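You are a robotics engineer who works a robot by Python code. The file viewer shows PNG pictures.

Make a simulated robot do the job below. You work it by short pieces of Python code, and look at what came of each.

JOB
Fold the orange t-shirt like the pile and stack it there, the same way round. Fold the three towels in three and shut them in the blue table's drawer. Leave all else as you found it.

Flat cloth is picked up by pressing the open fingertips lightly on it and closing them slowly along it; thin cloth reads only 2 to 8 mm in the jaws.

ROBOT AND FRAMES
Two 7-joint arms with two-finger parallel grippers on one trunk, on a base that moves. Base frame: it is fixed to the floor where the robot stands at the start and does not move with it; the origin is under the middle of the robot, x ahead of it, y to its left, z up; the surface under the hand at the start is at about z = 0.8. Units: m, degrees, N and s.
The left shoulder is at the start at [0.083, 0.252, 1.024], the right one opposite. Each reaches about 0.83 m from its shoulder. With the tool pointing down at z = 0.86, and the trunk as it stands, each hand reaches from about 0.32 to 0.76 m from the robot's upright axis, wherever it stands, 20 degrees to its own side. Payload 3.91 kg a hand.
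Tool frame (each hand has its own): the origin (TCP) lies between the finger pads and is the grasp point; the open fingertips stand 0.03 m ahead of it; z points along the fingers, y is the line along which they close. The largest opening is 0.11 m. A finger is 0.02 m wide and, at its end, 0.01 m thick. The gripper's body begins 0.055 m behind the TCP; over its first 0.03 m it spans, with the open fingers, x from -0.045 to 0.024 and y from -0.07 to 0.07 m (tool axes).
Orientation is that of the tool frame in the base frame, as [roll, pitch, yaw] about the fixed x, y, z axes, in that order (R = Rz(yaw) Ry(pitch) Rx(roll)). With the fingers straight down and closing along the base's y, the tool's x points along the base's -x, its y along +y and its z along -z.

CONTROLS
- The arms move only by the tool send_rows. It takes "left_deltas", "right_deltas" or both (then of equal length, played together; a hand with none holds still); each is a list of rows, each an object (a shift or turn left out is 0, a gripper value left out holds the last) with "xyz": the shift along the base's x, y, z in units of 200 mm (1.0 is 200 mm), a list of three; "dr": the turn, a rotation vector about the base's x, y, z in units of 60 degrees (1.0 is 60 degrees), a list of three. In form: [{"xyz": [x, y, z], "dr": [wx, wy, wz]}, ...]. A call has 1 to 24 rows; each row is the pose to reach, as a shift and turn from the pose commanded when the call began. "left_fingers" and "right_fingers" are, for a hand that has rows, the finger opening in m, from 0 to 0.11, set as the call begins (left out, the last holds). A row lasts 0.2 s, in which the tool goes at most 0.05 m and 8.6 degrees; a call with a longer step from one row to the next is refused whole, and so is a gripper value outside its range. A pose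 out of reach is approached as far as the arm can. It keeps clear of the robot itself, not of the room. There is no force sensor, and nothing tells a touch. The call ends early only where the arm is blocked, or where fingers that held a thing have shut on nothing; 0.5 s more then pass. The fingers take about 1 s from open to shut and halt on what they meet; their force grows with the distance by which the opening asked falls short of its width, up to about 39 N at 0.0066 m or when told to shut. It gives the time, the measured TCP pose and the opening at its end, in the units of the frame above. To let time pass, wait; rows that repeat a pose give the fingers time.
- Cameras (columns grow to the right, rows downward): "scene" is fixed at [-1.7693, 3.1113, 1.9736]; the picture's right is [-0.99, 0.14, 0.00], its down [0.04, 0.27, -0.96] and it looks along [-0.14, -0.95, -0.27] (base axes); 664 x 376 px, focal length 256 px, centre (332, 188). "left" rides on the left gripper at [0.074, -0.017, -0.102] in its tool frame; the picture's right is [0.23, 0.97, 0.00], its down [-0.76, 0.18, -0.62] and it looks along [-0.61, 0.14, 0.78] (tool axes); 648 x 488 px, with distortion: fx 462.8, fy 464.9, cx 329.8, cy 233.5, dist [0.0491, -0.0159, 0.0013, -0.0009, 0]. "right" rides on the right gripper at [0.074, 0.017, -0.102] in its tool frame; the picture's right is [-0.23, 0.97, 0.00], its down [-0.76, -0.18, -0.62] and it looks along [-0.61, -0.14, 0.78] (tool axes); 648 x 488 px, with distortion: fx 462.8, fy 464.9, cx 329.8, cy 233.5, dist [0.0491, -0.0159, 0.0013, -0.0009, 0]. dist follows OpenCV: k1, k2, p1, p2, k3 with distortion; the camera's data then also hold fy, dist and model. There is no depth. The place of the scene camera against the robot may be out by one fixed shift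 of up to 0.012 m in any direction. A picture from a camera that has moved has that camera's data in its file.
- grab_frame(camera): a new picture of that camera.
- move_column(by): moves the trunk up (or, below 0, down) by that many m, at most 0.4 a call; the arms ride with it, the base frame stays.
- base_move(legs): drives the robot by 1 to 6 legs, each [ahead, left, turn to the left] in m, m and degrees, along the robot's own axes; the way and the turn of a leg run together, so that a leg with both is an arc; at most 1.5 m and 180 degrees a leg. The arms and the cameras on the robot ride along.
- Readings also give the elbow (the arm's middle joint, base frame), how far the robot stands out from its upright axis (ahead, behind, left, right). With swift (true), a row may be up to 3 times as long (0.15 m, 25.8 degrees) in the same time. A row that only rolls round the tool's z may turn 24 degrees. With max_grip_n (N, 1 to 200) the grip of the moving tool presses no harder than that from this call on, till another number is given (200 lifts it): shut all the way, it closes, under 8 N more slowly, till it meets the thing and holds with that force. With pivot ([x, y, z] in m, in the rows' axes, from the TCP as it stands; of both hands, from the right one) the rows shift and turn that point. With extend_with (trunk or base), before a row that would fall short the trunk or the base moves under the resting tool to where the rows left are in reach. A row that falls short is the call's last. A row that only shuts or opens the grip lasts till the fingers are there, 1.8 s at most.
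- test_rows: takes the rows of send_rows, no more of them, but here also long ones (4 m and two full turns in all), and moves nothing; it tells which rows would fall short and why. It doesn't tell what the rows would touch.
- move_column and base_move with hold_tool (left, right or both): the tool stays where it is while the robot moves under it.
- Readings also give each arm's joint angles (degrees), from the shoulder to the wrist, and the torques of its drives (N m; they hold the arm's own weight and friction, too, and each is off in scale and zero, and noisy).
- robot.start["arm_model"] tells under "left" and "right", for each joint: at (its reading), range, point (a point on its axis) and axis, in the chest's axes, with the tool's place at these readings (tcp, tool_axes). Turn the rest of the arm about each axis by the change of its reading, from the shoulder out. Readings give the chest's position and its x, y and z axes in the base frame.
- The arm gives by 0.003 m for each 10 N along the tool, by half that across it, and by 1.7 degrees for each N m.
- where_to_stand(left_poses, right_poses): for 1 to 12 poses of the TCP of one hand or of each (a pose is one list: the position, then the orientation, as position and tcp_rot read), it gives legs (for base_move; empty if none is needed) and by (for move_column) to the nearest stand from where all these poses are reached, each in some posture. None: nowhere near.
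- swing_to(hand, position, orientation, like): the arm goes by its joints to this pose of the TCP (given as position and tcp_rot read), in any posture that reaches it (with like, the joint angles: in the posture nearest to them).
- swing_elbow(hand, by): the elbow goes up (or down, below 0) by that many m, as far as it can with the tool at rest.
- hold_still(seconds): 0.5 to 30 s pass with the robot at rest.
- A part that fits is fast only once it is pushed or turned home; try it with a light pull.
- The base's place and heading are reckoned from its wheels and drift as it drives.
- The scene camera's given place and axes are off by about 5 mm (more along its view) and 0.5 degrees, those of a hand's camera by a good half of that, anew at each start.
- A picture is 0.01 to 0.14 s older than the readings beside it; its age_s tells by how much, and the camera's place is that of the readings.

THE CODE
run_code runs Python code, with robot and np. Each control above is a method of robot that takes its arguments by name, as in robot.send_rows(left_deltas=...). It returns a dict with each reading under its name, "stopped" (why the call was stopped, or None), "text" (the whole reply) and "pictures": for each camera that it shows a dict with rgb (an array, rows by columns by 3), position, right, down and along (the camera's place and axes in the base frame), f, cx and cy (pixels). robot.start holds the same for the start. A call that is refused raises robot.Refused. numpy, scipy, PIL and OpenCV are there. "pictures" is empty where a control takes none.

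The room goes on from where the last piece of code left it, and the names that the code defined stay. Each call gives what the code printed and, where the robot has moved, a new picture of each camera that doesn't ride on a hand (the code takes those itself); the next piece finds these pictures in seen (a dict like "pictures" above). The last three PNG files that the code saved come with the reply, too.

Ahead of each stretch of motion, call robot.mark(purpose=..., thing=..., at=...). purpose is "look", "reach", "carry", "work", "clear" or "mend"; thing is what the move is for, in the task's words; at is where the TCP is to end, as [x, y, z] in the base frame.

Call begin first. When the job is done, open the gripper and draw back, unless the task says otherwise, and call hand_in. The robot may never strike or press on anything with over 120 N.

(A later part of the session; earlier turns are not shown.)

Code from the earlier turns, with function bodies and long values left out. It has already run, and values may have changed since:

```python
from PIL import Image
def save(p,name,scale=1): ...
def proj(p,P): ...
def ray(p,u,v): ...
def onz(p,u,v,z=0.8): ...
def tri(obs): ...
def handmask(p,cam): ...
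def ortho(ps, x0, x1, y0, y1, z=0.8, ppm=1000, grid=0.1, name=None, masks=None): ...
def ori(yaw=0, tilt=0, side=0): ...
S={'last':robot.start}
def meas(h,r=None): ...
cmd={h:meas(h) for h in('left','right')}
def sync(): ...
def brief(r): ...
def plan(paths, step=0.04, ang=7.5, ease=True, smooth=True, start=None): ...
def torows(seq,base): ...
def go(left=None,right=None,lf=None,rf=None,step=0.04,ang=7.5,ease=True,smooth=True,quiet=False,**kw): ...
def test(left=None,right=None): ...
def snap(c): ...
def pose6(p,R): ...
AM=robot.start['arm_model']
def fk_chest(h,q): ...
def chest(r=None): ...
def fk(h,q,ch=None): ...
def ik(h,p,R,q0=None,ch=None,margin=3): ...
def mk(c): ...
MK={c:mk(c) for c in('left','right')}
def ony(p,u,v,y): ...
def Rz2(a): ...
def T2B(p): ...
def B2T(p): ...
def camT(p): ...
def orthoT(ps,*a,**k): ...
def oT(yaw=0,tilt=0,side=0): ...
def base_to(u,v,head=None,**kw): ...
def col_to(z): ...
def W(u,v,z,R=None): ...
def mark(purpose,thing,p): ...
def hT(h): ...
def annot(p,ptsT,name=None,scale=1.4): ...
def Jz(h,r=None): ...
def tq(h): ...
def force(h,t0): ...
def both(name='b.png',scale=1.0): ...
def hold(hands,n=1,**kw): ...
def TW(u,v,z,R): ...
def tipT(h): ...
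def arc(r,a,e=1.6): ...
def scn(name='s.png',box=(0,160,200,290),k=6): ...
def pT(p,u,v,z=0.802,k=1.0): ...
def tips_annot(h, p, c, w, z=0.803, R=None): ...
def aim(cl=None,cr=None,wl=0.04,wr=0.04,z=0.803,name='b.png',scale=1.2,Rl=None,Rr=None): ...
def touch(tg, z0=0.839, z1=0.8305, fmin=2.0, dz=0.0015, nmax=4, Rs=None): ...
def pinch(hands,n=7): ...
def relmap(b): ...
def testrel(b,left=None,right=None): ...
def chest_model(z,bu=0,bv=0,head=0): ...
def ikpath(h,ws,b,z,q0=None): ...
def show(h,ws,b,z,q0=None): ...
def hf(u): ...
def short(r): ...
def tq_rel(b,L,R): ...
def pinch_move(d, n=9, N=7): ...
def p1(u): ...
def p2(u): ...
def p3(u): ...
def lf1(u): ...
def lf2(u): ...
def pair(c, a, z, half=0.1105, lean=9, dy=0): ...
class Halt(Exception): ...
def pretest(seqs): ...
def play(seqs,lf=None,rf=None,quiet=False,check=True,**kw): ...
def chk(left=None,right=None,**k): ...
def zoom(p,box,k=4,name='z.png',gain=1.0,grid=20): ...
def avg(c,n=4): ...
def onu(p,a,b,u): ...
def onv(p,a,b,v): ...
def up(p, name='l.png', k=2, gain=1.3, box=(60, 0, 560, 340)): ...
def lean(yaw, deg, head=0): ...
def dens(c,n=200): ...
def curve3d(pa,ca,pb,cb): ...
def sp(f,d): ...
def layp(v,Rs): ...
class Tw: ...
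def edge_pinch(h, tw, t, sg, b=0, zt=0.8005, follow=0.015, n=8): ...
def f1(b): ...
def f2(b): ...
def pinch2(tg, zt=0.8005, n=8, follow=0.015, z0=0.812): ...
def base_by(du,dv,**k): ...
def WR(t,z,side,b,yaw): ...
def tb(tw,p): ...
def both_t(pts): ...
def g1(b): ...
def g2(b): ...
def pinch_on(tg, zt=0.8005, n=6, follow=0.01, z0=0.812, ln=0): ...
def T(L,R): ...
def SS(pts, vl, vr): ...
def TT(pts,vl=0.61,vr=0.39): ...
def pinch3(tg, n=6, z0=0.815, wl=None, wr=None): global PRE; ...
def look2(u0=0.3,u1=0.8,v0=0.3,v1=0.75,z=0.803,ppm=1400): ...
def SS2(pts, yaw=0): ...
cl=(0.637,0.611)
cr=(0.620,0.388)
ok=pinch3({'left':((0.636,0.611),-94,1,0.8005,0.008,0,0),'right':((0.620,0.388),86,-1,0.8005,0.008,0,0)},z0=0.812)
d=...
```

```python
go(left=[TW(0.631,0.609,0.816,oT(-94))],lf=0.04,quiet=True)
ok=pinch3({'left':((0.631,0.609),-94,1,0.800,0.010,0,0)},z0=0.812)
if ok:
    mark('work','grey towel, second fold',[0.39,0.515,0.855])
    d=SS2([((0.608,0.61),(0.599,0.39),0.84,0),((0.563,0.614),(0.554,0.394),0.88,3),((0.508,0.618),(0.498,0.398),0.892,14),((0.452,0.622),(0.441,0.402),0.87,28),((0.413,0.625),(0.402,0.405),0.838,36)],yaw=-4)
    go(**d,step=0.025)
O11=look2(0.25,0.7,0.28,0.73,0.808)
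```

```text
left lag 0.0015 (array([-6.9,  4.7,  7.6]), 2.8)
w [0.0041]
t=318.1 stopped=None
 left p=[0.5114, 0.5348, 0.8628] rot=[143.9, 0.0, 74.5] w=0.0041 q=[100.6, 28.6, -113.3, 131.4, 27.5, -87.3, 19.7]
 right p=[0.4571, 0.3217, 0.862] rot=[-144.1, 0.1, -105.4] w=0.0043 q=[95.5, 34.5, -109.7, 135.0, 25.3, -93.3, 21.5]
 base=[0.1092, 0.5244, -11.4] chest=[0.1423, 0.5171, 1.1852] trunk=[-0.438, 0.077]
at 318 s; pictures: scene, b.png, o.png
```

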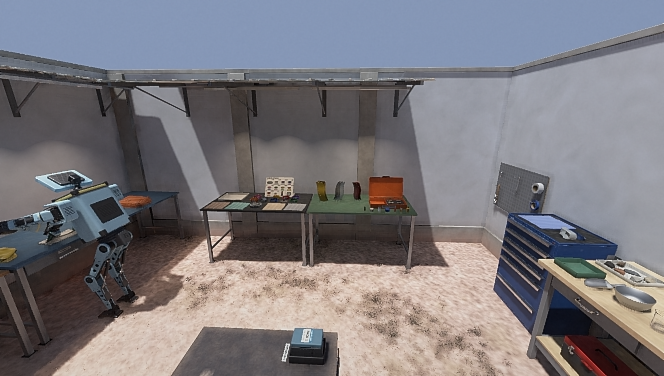

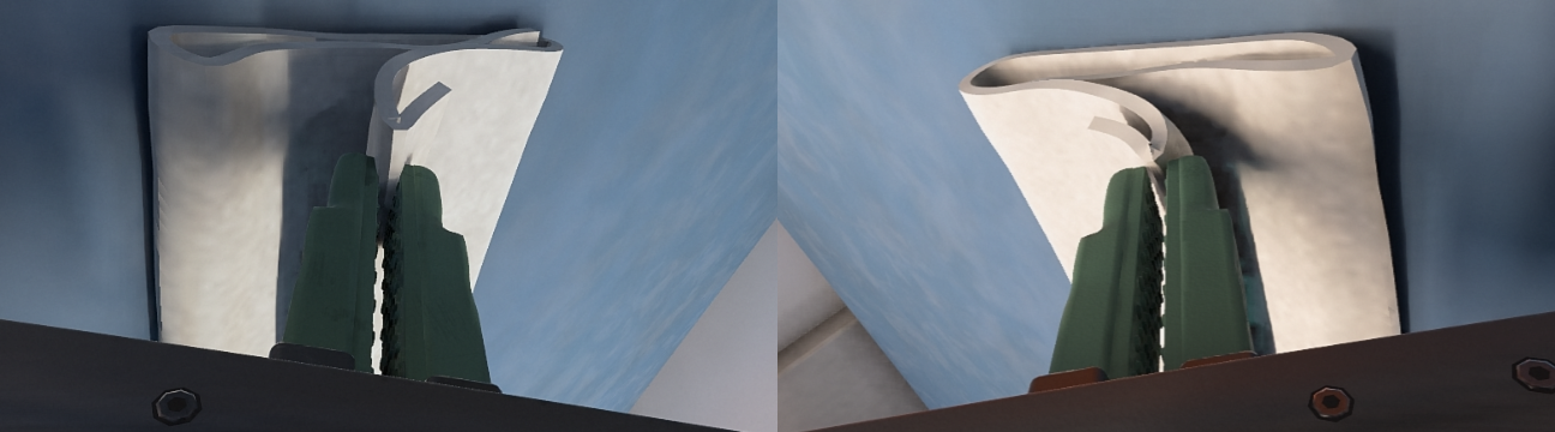

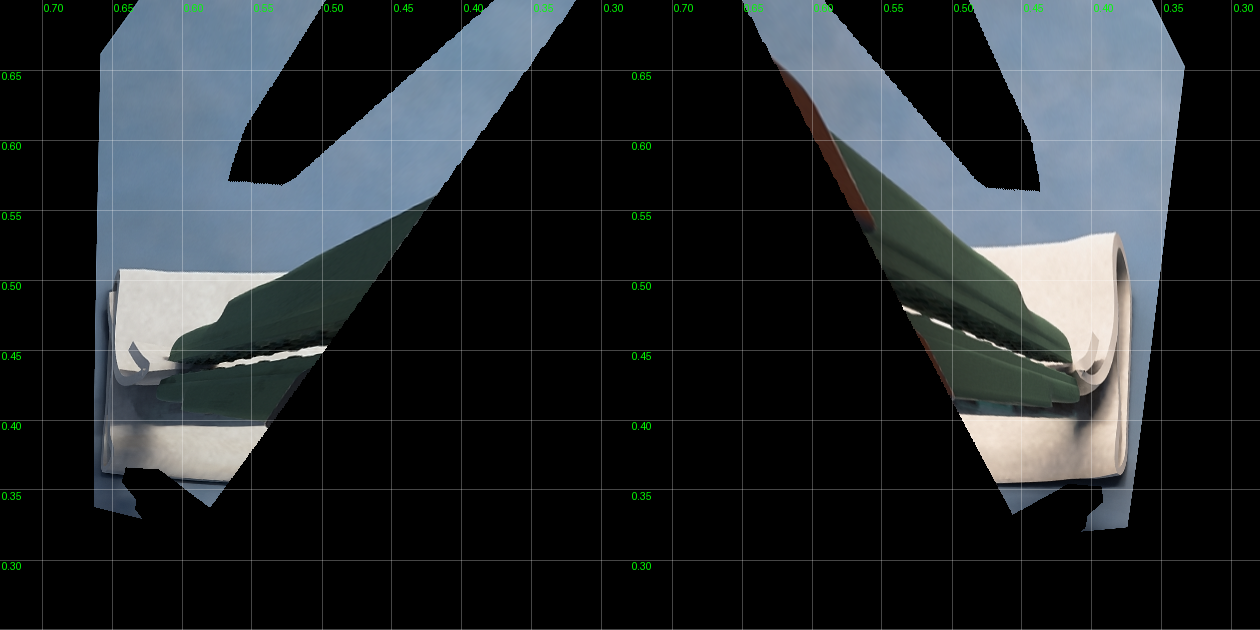

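```python
d=SS2([((0.413,0.625),(0.401,0.405),0.832,36)],yaw=-4); go(**d,quiet=True)
mark('clear','grey towel, let go of the second flap',[0.40,0.52,1.05])
hold(['left','right'],1,lf=0.024,rf=0.024,quiet=True)
d=SS2([((0.392,0.626),(0.38,0.406),0.833,34),((0.365,0.628),(0.353,0.408),0.845,27),((0.345,0.635),(0.338,0.403),0.89,15),((0.39,0.67),(0.385,0.39),1.04,5)],yaw=-4)
go(**d,step=0.03)
O13=look2(0.25,0.7,0.28,0.73,0.810)
```

```text
t=321.6 stopped=None
 left p=[0.5121, 0.5801, 1.0707] rot=[175.2, 0.2, 74.7] w=0.0241 q=[120.5, 39.5, -83.2, 125.8, 97.4, -95.1, -6.8]
 right p=[0.4511, 0.3064, 1.0696] rot=[-174.8, -0.1, -105.3] w=0.0244 q=[116.4, 40.3, -78.5, 127.5, 95.9, -99.4, 1.2]
 base=[0.1092, 0.5244, -11.4] chest=[0.1414, 0.5173, 1.1866] trunk=[-0.438, 0.077]
at 322 s; pictures: scene, b.png, o.png
```

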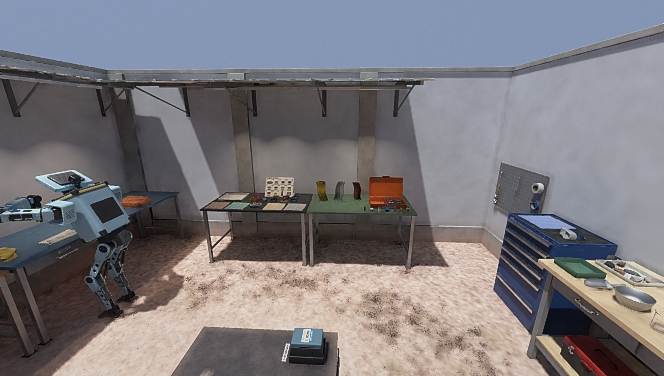

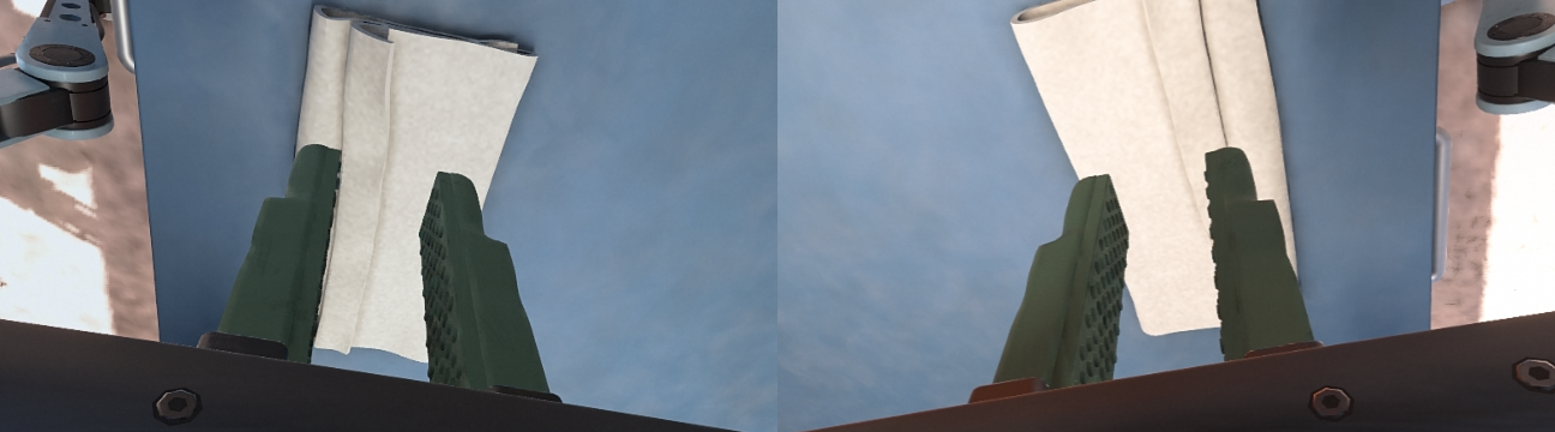

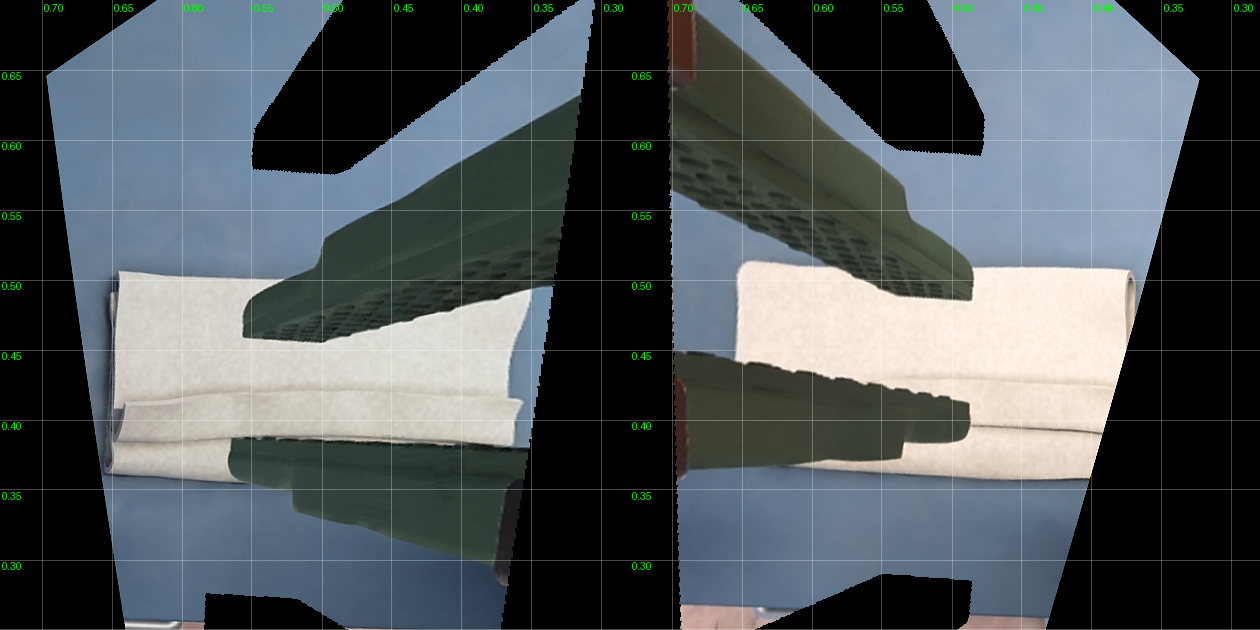

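```python
pl=avg('left'); zoom(pl,(245,0,465,70),k=6,name='z.png',gain=1.6,grid=10)
plT=camT(pl)
for q in [(263,6),(265,15),(293,20),(300,29),(324,35),(324,25),(370,35),(445,47)]: print(q,onv(plT,*q,0.648))
```

```text
(263, 6) [0.363 0.648 0.786]
(265, 15) [0.365 0.648 0.808]
(293, 20) [0.386 0.648 0.81 ]
(300, 29) [0.39  0.648 0.829]
(324, 35) [0.407 0.648 0.834]
(324, 25) [0.409 0.648 0.81 ]
(370, 35) [0.443 0.648 0.818]
(445, 47) [0.5   0.648 0.821]
at 322 s; pictures: z.png
```

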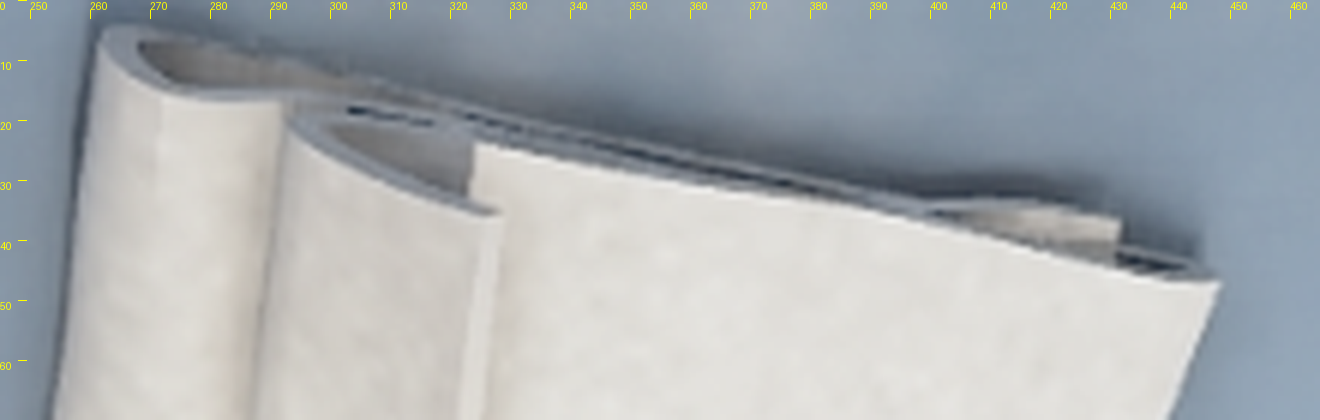

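```python
mark('mend','grey towel, brush the folded-back edge flat',[0.36,0.51,0.86])
def P_(u,z,l=0): return ((u,0.605),(u+0.003,0.42),z,l)
d=SS2([P_(0.455,0.89),P_(0.462,0.822)],yaw=0); go(**d,step=0.035,quiet=True)
d=SS2([P_(0.452,0.8165),P_(0.425,0.8165),P_(0.395,0.821),P_(0.368,0.827),P_(0.352,0.845),P_(0.36,0.93),((0.39,0.65),(0.39,0.40),1.0,0)],yaw=0); go(**d,step=0.022)
O14=look2(0.25,0.7,0.28,0.73,0.810)
```

```text
t=327.3 stopped=None
 left p=[0.5108, 0.5591, 1.0302] rot=[180.0, -0.1, 78.6] w=0.0241 q=[115.7, 35.1, -86.0, 121.9, 95.5, -93.6, -2.9]
 right p=[0.4613, 0.3144, 1.0299] rot=[-179.9, -0.2, -101.3] w=0.0244 q=[110.9, 38.3, -80.7, 123.3, 93.7, -97.8, -5.0]
 base=[0.1092, 0.5244, -11.4] chest=[0.1415, 0.5174, 1.1866] trunk=[-0.438, 0.077]
at 327 s; pictures: scene, b.png, o.png
```

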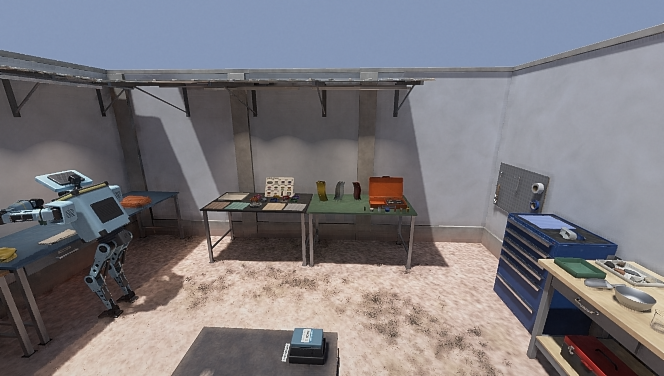

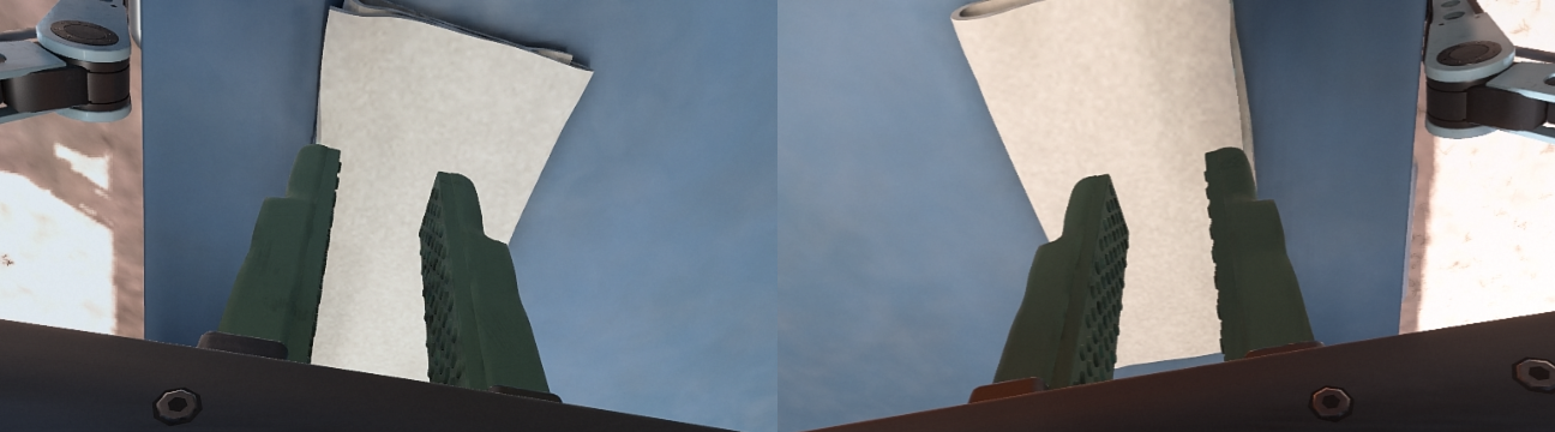

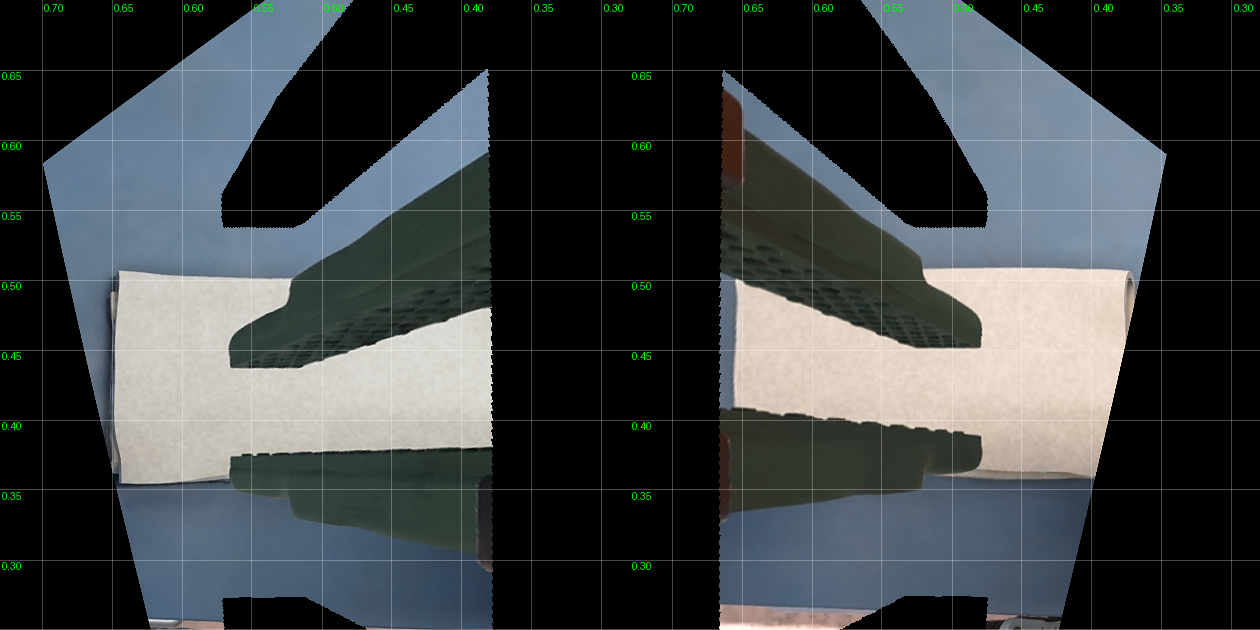

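```python
mark('reach','yellow towel',[0.55,1.08,1.13])
go(left=[TW(0.55,0.79,1.10,oT(-80))],right=[TW(0.55,0.39,1.10,oT(80))],lf=0.07,rf=0.07,quiet=True)
base_to(0.003,0.83)
Y0={h:avg(h) for h in cmd}
up(Y0['left'],'l.png',k=2,box=(0,0,648,360)); up(Y0['right'],'r.png',k=2,box=(0,0,648,360))
a=orthoT([Y0['left']],0.38,0.83,0.68,1.13,0.805,1400,0.05,None,masks=[MK['left']])
b=orthoT([Y0['right']],0.38,0.83,0.68,1.13,0.805,1400,0.05,None,masks=[MK['right']])
Image.fromarray(np.hstack([np.array(a),np.array(b)])).save('o.png')
```

```text
base T [0.009 0.829 0.   ] -11.6 None
at 332 s; pictures: scene, l.png, r.png, o.png
```

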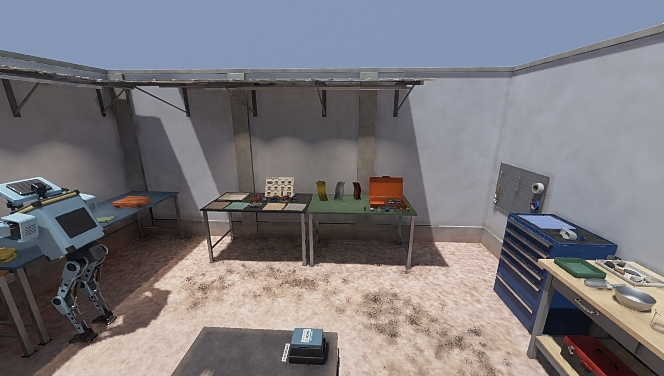

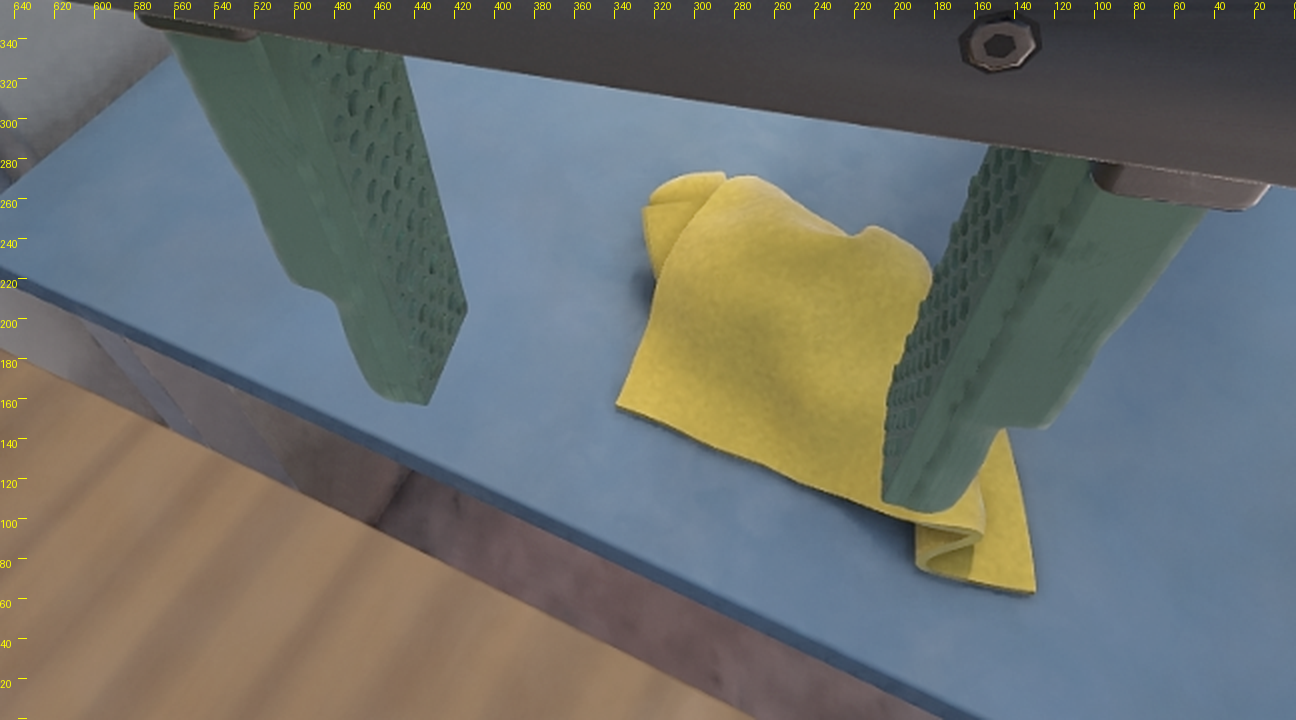

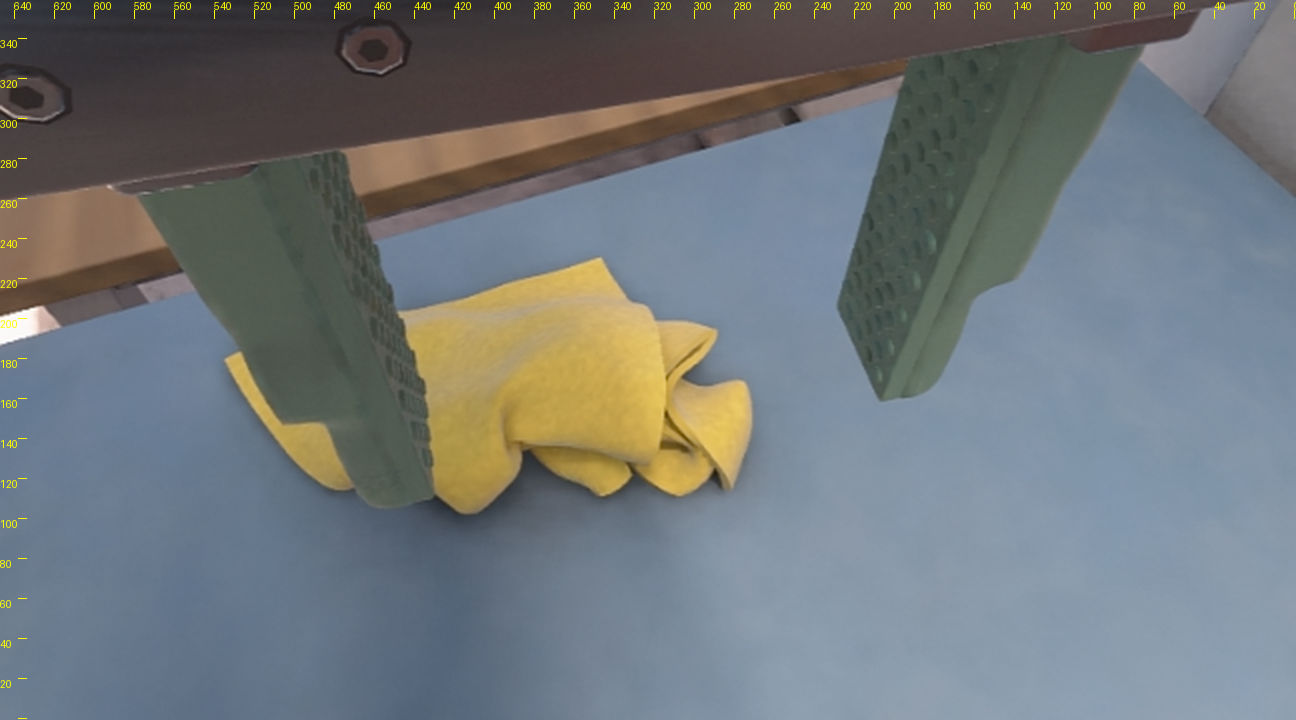

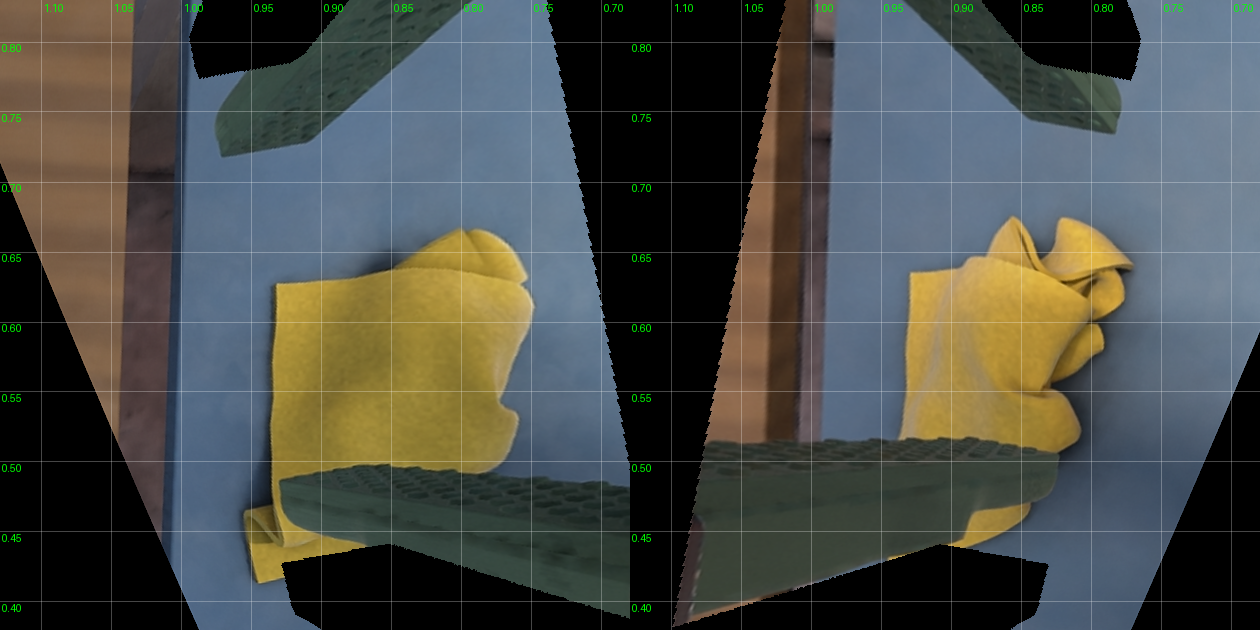

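```python
print([j['range'] for j in AM['left']['joints']] if 'joints' in AM['left'] else AM['left'])
A=(0.606,0.912); B=(0.432,0.925)
def opt(hA,yA,yB,rot):
    hB='right' if hA=='left' else 'left'
    y0={'left':-80,'right':80}
    pa=[TW(0.62,0.92 if hA=='left' else 0.78,1.0,oT((y0[hA]+yA)/2)),TW(*A,0.88,oT(yA)),TW(*A,0.80,oT(yA))]
    pb=[TW(0.42,1.0 if hB=='left' else 0.80,1.0,oT((y0[hB]+yB)/2)),TW(*B,0.88,oT(yB)),TW(*B,0.80,oT(yB))]
    d={hA:pa,hB:pb}; print(hA,yA,yB,T(d['left'],d['right']))
    for f,z,c in [(0,0.88,(0.52,0.91)),(0.33,1.0,(0.52,0.88)),(0.67,1.13,(0.55,0.85)),(1,1.29,(0.6,0.83))]:
        a=np.radians(rot*f); r=0.09+0.02*f; e=np.array([np.cos(a),np.sin(a)])*r
        pa.append(TW(*(c+e),z,lean(yA+rot*f,50*f*f))); pb.append(TW(*(c-e),z,lean(yB+rot*f,50*f*f)))
    print('   ',T(d['left'],d['right']))
opt('left',-178,0,90); opt('right',178,0,-90); opt('left',0,0,90)
```

```text
{'at': [137.98, 38.44, -89.84, 95.85, 101.84, -97.64, 58.13], 'range': [[-66.0, 170.0], [-23.0, 147.0], [-147.0, 147.0], [2.0, 144.0], [-164.0, 164.0], [-115.0, 115.0], [-172.0, 172.0]], 'point': [[0.02, 0.182, 0.0], [0.02, 0.252, 0.0], [0.0724, 0.3141, 0.0581], [0.2069, 0.4354, 0.2076], [0.2591, 0.3687, 0.2659], [0.3339, 0.1927, 0.3499], [0.3647, 0.1927, 0.3043]], 'axis': [[0.0, -1.0, 0.0], [-0.7429, 0.0, 0.6694], [-0.5243, -0.6216, -0.5819], [0.7441, -0.0022, -0.6681], [-0.3584, 0.8426, -0.402], [-0.7045, -0.5267, -0.4757], [-0.5594, -0.0004, 0.8289]], 'slides': [False, False, False, False, False, False, False], 'tcp': [0.4402, 0.1928, 0.1924], 'tool_axes': [[-0.8289, 0.0015, -0.5594], [0.0011, 1.0, 0.0011], [0.5594, 0.0004, -0.8289]]}
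left -178 0 ok
    ok
right 178 0 right hand would fall short: row 13, 14, 15, 16, 17 (row 13: the arm would meet the robot's body; short by 0.016 m and 4.0 degrees; the last pose is in reach with the trunk moved by -0.1 m; with extend_with the robot looks for a place from which the rows are in reach)
    right hand would fall short: row 10, 11, 12, 13, 14 (row 10: the arm would meet the robot's body; short by 0.051 m and 14.0 degrees; another posture of the arm reaches the last pose; with extend_with the robot looks for a place from which the rows are in reach)
left 0 0 ok
    ok
at 332 s; pictures: scene
```

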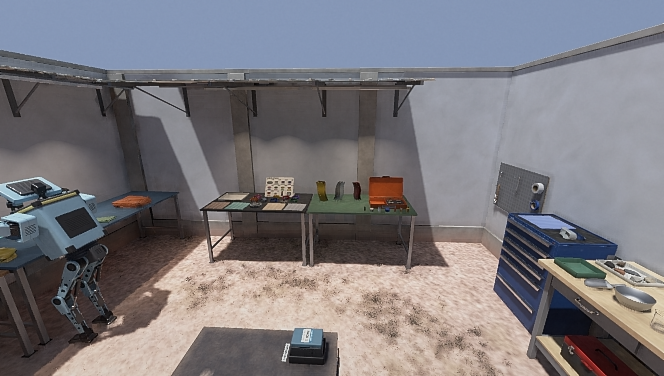

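```python
mark('reach','yellow towel, two corners of a short edge',[0.606,0.91,0.83])
A=(0.604,0.908); B=(0.428,0.922)
go(left=[TW(0.615,0.99,1.02,oT(-135)),TW(*A,0.90,oT(-176)),TW(*A,0.87,oT(-179))],right=[TW(0.44,0.80,1.02,oT(42)),TW(*B,0.90,oT(6)),TW(*B,0.87,oT(4))],lf=0.038,rf=0.038,step=0.045)
Y1=aim(A,B,0.038,0.038,scale=1.2)
```

```text
t=335.8 stopped=None
 left p=[0.7722, 0.7711, 0.8998] rot=[-179.7, 0.1, -10.5] w=0.0380 q=[103.3, 12.5, -90.3, 61.9, 83.1, -84.1, -129.0]
 right p=[0.6019, 0.8206, 0.8999] rot=[-179.8, 0.0, 172.3] w=0.0383 q=[106.0, -2.9, -98.2, 84.0, 84.4, -81.8, 83.7]
 base=[0.1725, 0.8113, -11.6] chest=[0.2022, 0.8055, 1.1865] trunk=[-0.438, 0.077]
at 336 s; pictures: scene, b.png
```

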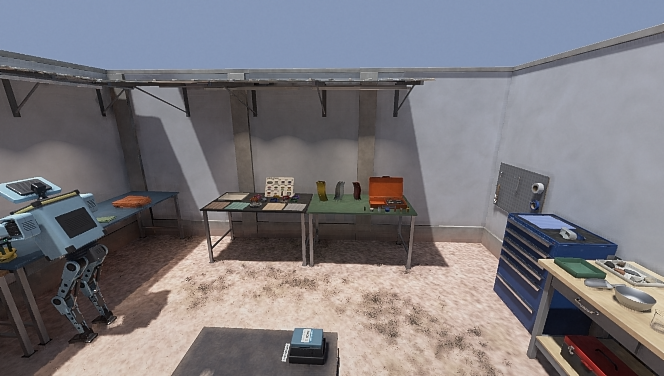

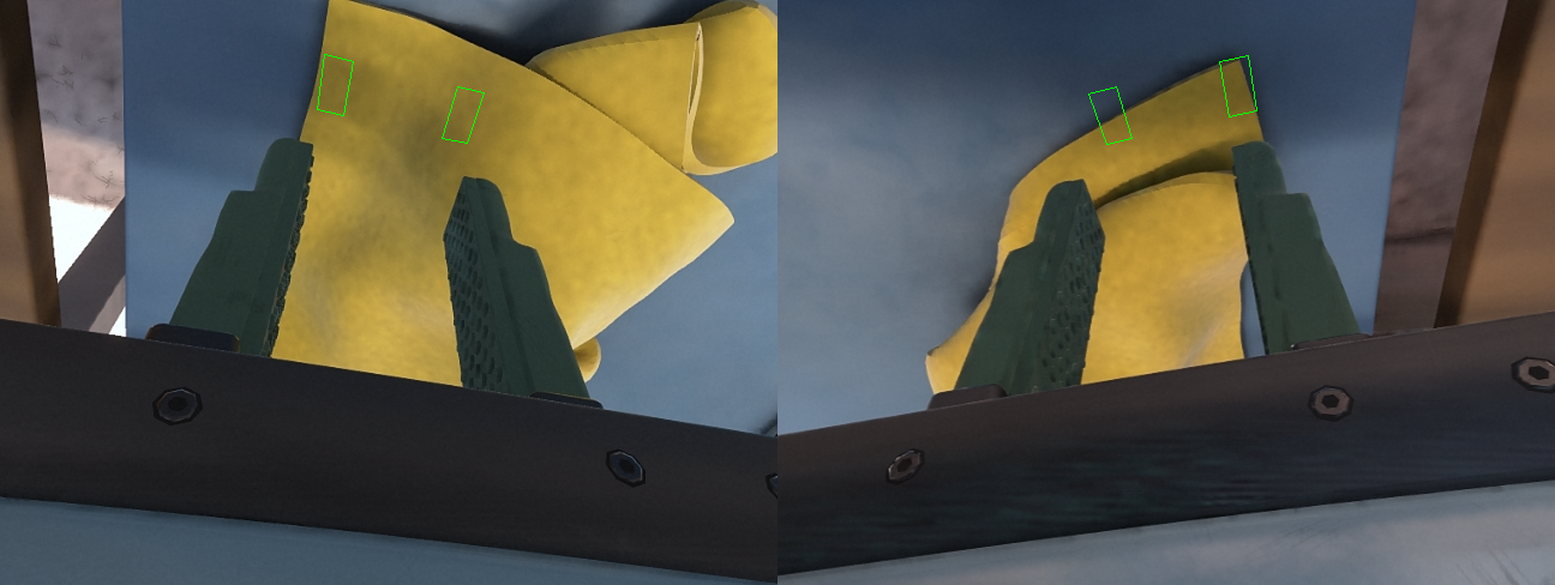

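```python
p=Y1['right']
print([pT(p,*q,z=0.803) for q in [(386,52),(403,115),(330,70),(277,94),(218,133)]])
for z in (0.815,0.825): print([pT(p,*q,z=z) for q in [(375,142),(335,143),(302,150),(270,170)]])
p=Y1['left']; print([pT(p,*q,z=0.803) for q in [(274,0),(252,113),(227,295),(345,17),(435,52)]])
for a,b in [((129,63),(386,52))]:
    X,e=tri([(Y0['left'],*a),(Y1['right'],*b)]); print(B2T(X).round(3),e)
print(onv(camT(Y0['left']),157,93,0.955),onv(camT(Y0['left']),188,78,0.955))
zoom(Y1['right'],(180,20,440,260),k=4,name='z.png',gain=1.2)
```

```text
[array([0.418, 0.947, 0.803]), array([0.447, 0.953, 0.803]), array([0.422, 0.923, 0.803]), array([0.428, 0.898, 0.803]), array([0.442, 0.866, 0.803])]
[array([0.452, 0.939, 0.815]), array([0.45 , 0.921, 0.815]), array([0.451, 0.905, 0.815]), array([0.459, 0.889, 0.815])]
[array([0.447, 0.938, 0.825]), array([0.445, 0.922, 0.825]), array([0.446, 0.907, 0.825]), array([0.453, 0.891, 0.825])]
[array([0.631, 0.938, 0.803]), array([0.582, 0.94 , 0.803]), array([0.46 , 0.939, 0.803]), array([0.632, 0.91 , 0.803]), array([0.628, 0.87 , 0.803])]
[0.415 0.948 0.81 ] [array([0.7, 1.2]), array([ 1.7, -2.2])]
[0.451 0.955 0.857] [0.465 0.955 0.808]
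at 336 s; pictures: z.png
```

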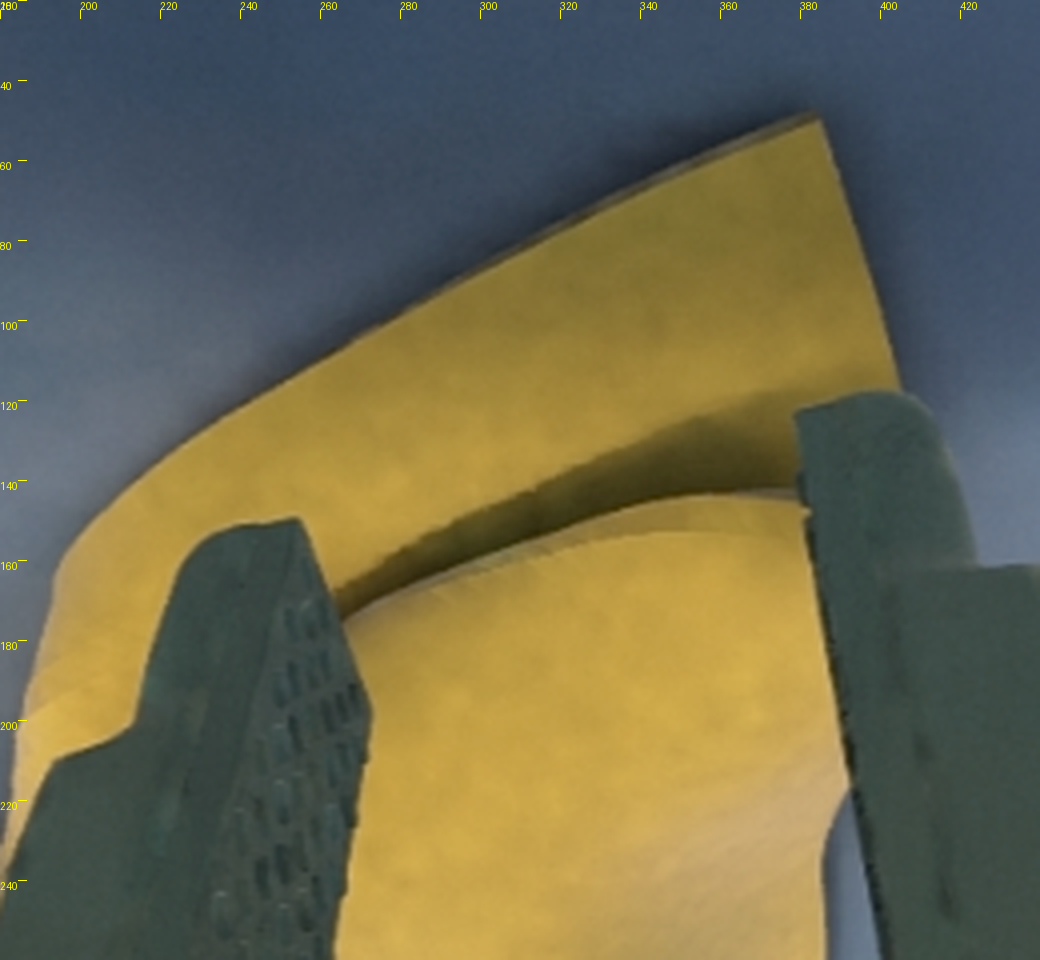

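```python
A=(0.605,0.913); B=(0.433,0.9235)
go(left=[TW(*A,0.835,oT(-179)),TW(*A,0.815,oT(-179))],right=[TW(0.424,0.922,0.835,oT(10)),TW(0.426,0.922,0.815,oT(10))],quiet=True,step=0.03)
ok=pinch3({'left':(A,-179,-1,0.8002,0.008,0,0),'right':(B,10,1,0.8002,0.008,0,0)},z0=0.809)
Y2={h:snap(h) for h in cmd}
def prepost(P): Image.fromarray(np.vstack([np.hstack([PRE[h]['rgb'][:340] for h in PRE]),np.hstack([P[h]['rgb'][:340] for h in PRE])])).save('b.png')
prepost(Y2)
```

```text
left lag 0.0013 (array([-1.4,  1.3,  4.1]), 3.0)
right lag 0.0019 (array([-2.8, -3.4,  8.5]), 5.8)
w [0.0055, 0.0041]
at 340 s; pictures: scene, b.png
```

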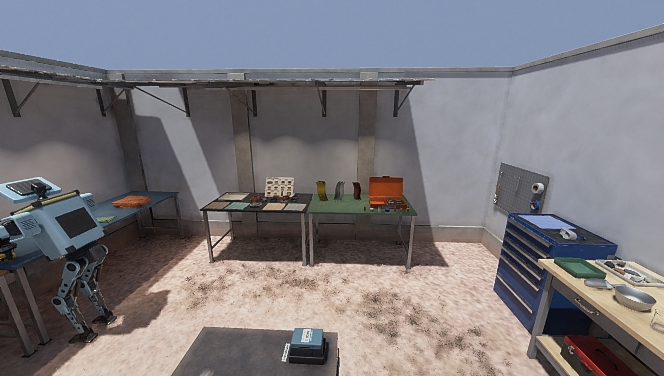

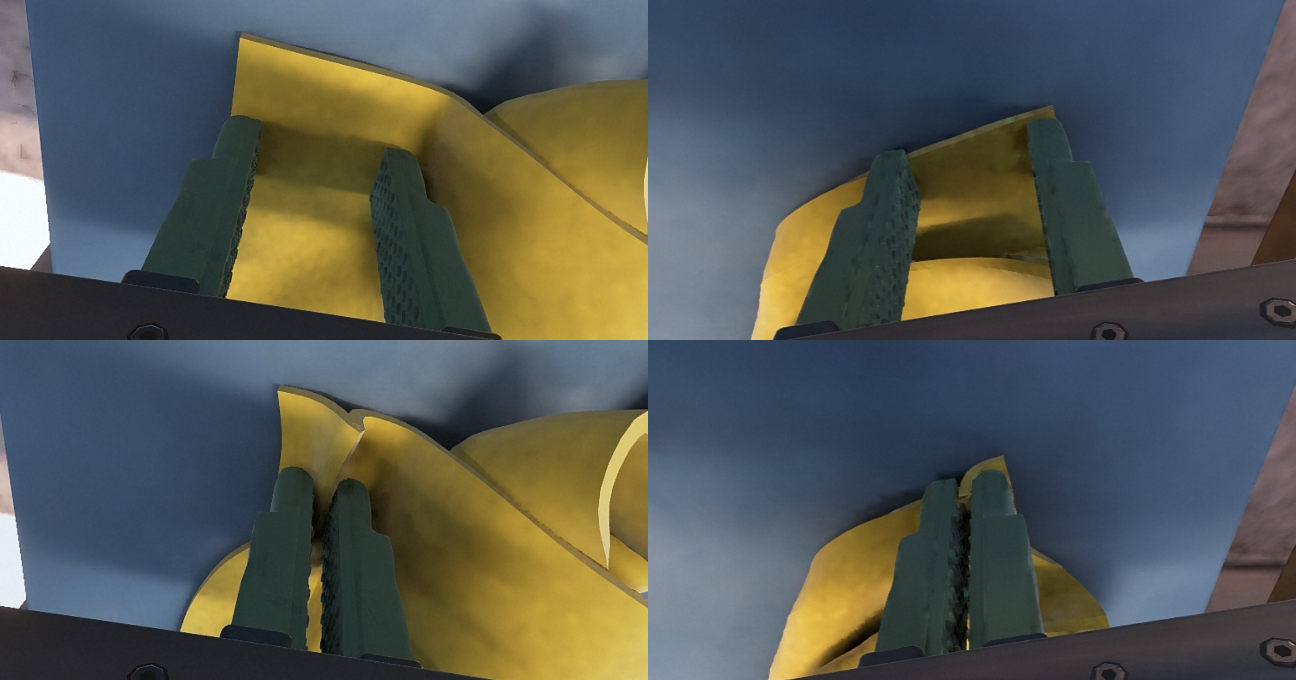

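```python
mark('work','yellow towel, lift and let it hang open',[0.58,0.83,1.32])
pa=[];pb=[]
for f,z,c,r,l in [(0.03,0.87,(0.52,0.905),0.092,0),(0.3,1.0,(0.525,0.875),0.105,4),(0.67,1.15,(0.555,0.845),0.112,24),(1,1.30,(0.62,0.828),0.114,50)]:
    a=np.radians(90*f); e=np.array([np.cos(a),np.sin(a)])*r
    pa.append(TW(*(c+e),z,lean(-180+90*f,l))); pb.append(TW(*(c-e),z,lean(10+80*f,l)))
go(left=pa,right=pb,step=0.04)
Y3=both(scale=1.2); scn(box=(0,150,120,290),k=6)
```

```text
t=343.9 stopped=None
 left p=[0.7717, 0.8056, 1.3189] rot=[130.1, -0.1, 78.7] w=0.0055 q=[136.4, 25.9, -76.1, 90.6, 66.7, -92.3, -28.4]
 right p=[0.7269, 0.5828, 1.3196] rot=[-130.1, -0.2, -101.5] w=0.0038 q=[143.1, 26.4, -85.7, 90.1, 72.8, -85.7, -26.5]
 base=[0.1725, 0.8113, -11.6] chest=[0.2028, 0.8052, 1.1857] trunk=[-0.438, 0.077]
at 344 s; pictures: scene, b.png, s.png
```

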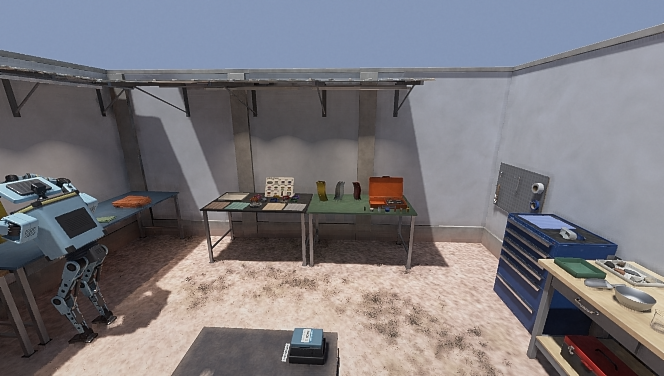

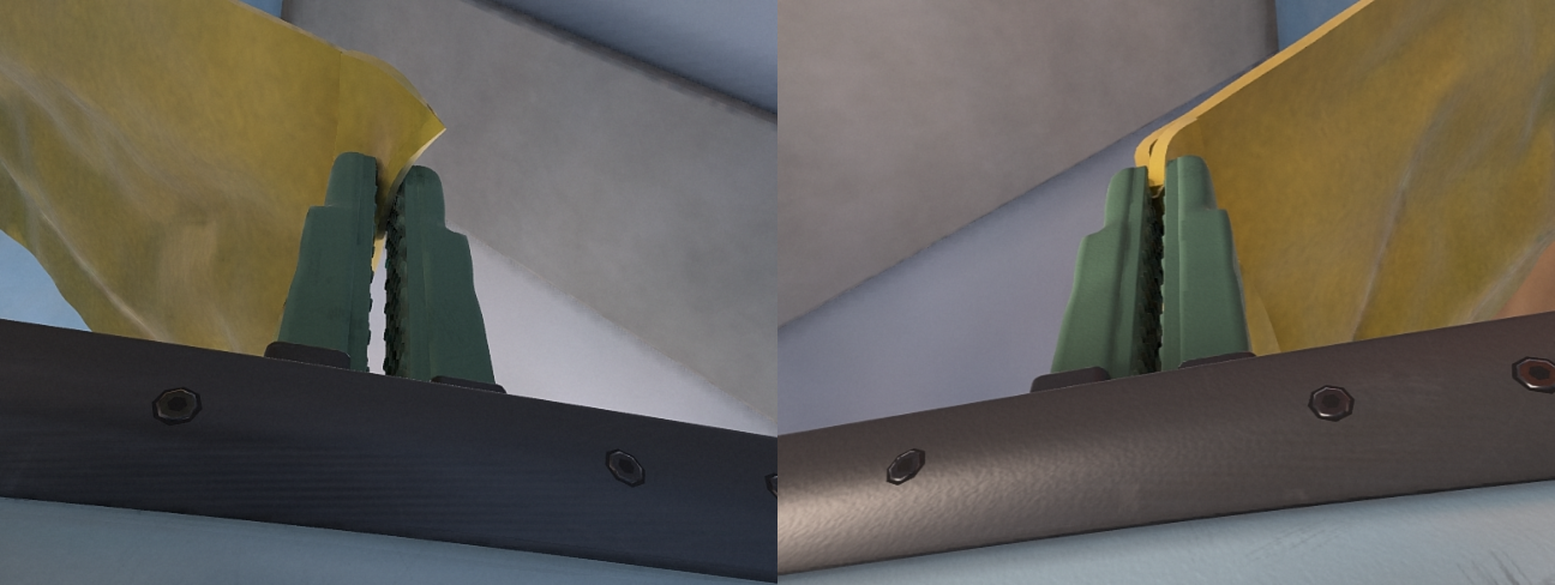

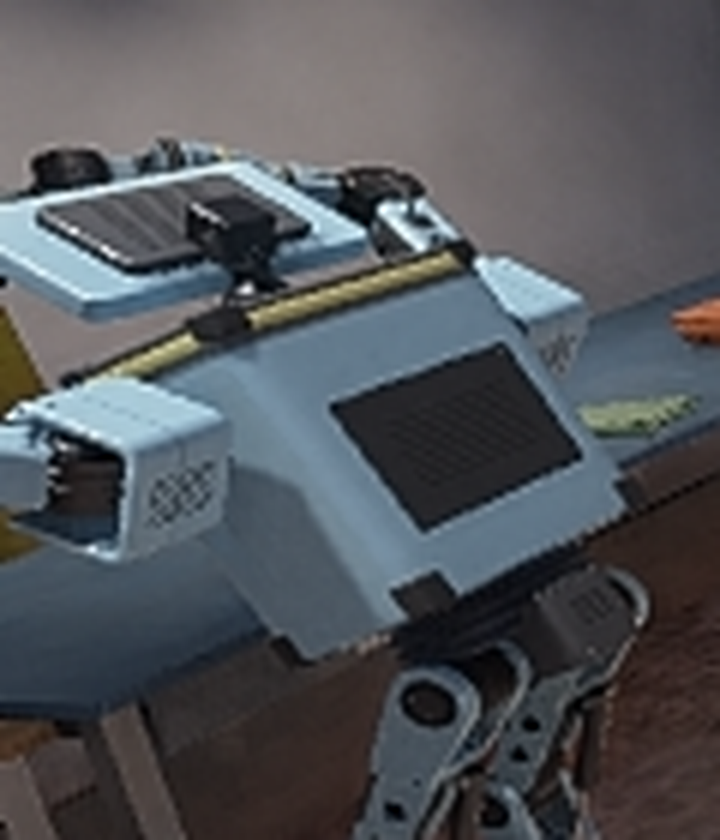

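```python
mark('work','yellow towel, lay it out flat',[0.35,0.83,1.0])
vl,vr=0.943,0.713
d=SS([(0.665,1.255,50),(0.672,1.21,50),(0.63,1.165,48),(0.545,1.09,42),(0.465,1.025,35),(0.40,1.0,26),(0.352,0.985,16)],vl,vr)
go(**d,step=0.03)
Y4=look2(0.3,0.8,0.6,1.05)
```

```text
t=348.6 stopped=None
 left p=[0.5235, 0.8569, 1.0135] rot=[164.1, -0.2, 78.8] w=0.0055 q=[110.8, 34.8, -84.5, 140.9, 77.5, -98.4, 15.1]
 right p=[0.4774, 0.6322, 1.0143] rot=[-163.8, -0.2, -101.2] w=0.0035 q=[120.9, 34.6, -93.8, 140.9, 79.7, -89.8, 16.0]
 base=[0.1725, 0.8113, -11.6] chest=[0.2023, 0.8055, 1.1862] trunk=[-0.438, 0.077]
at 349 s; pictures: scene, b.png, o.png
```

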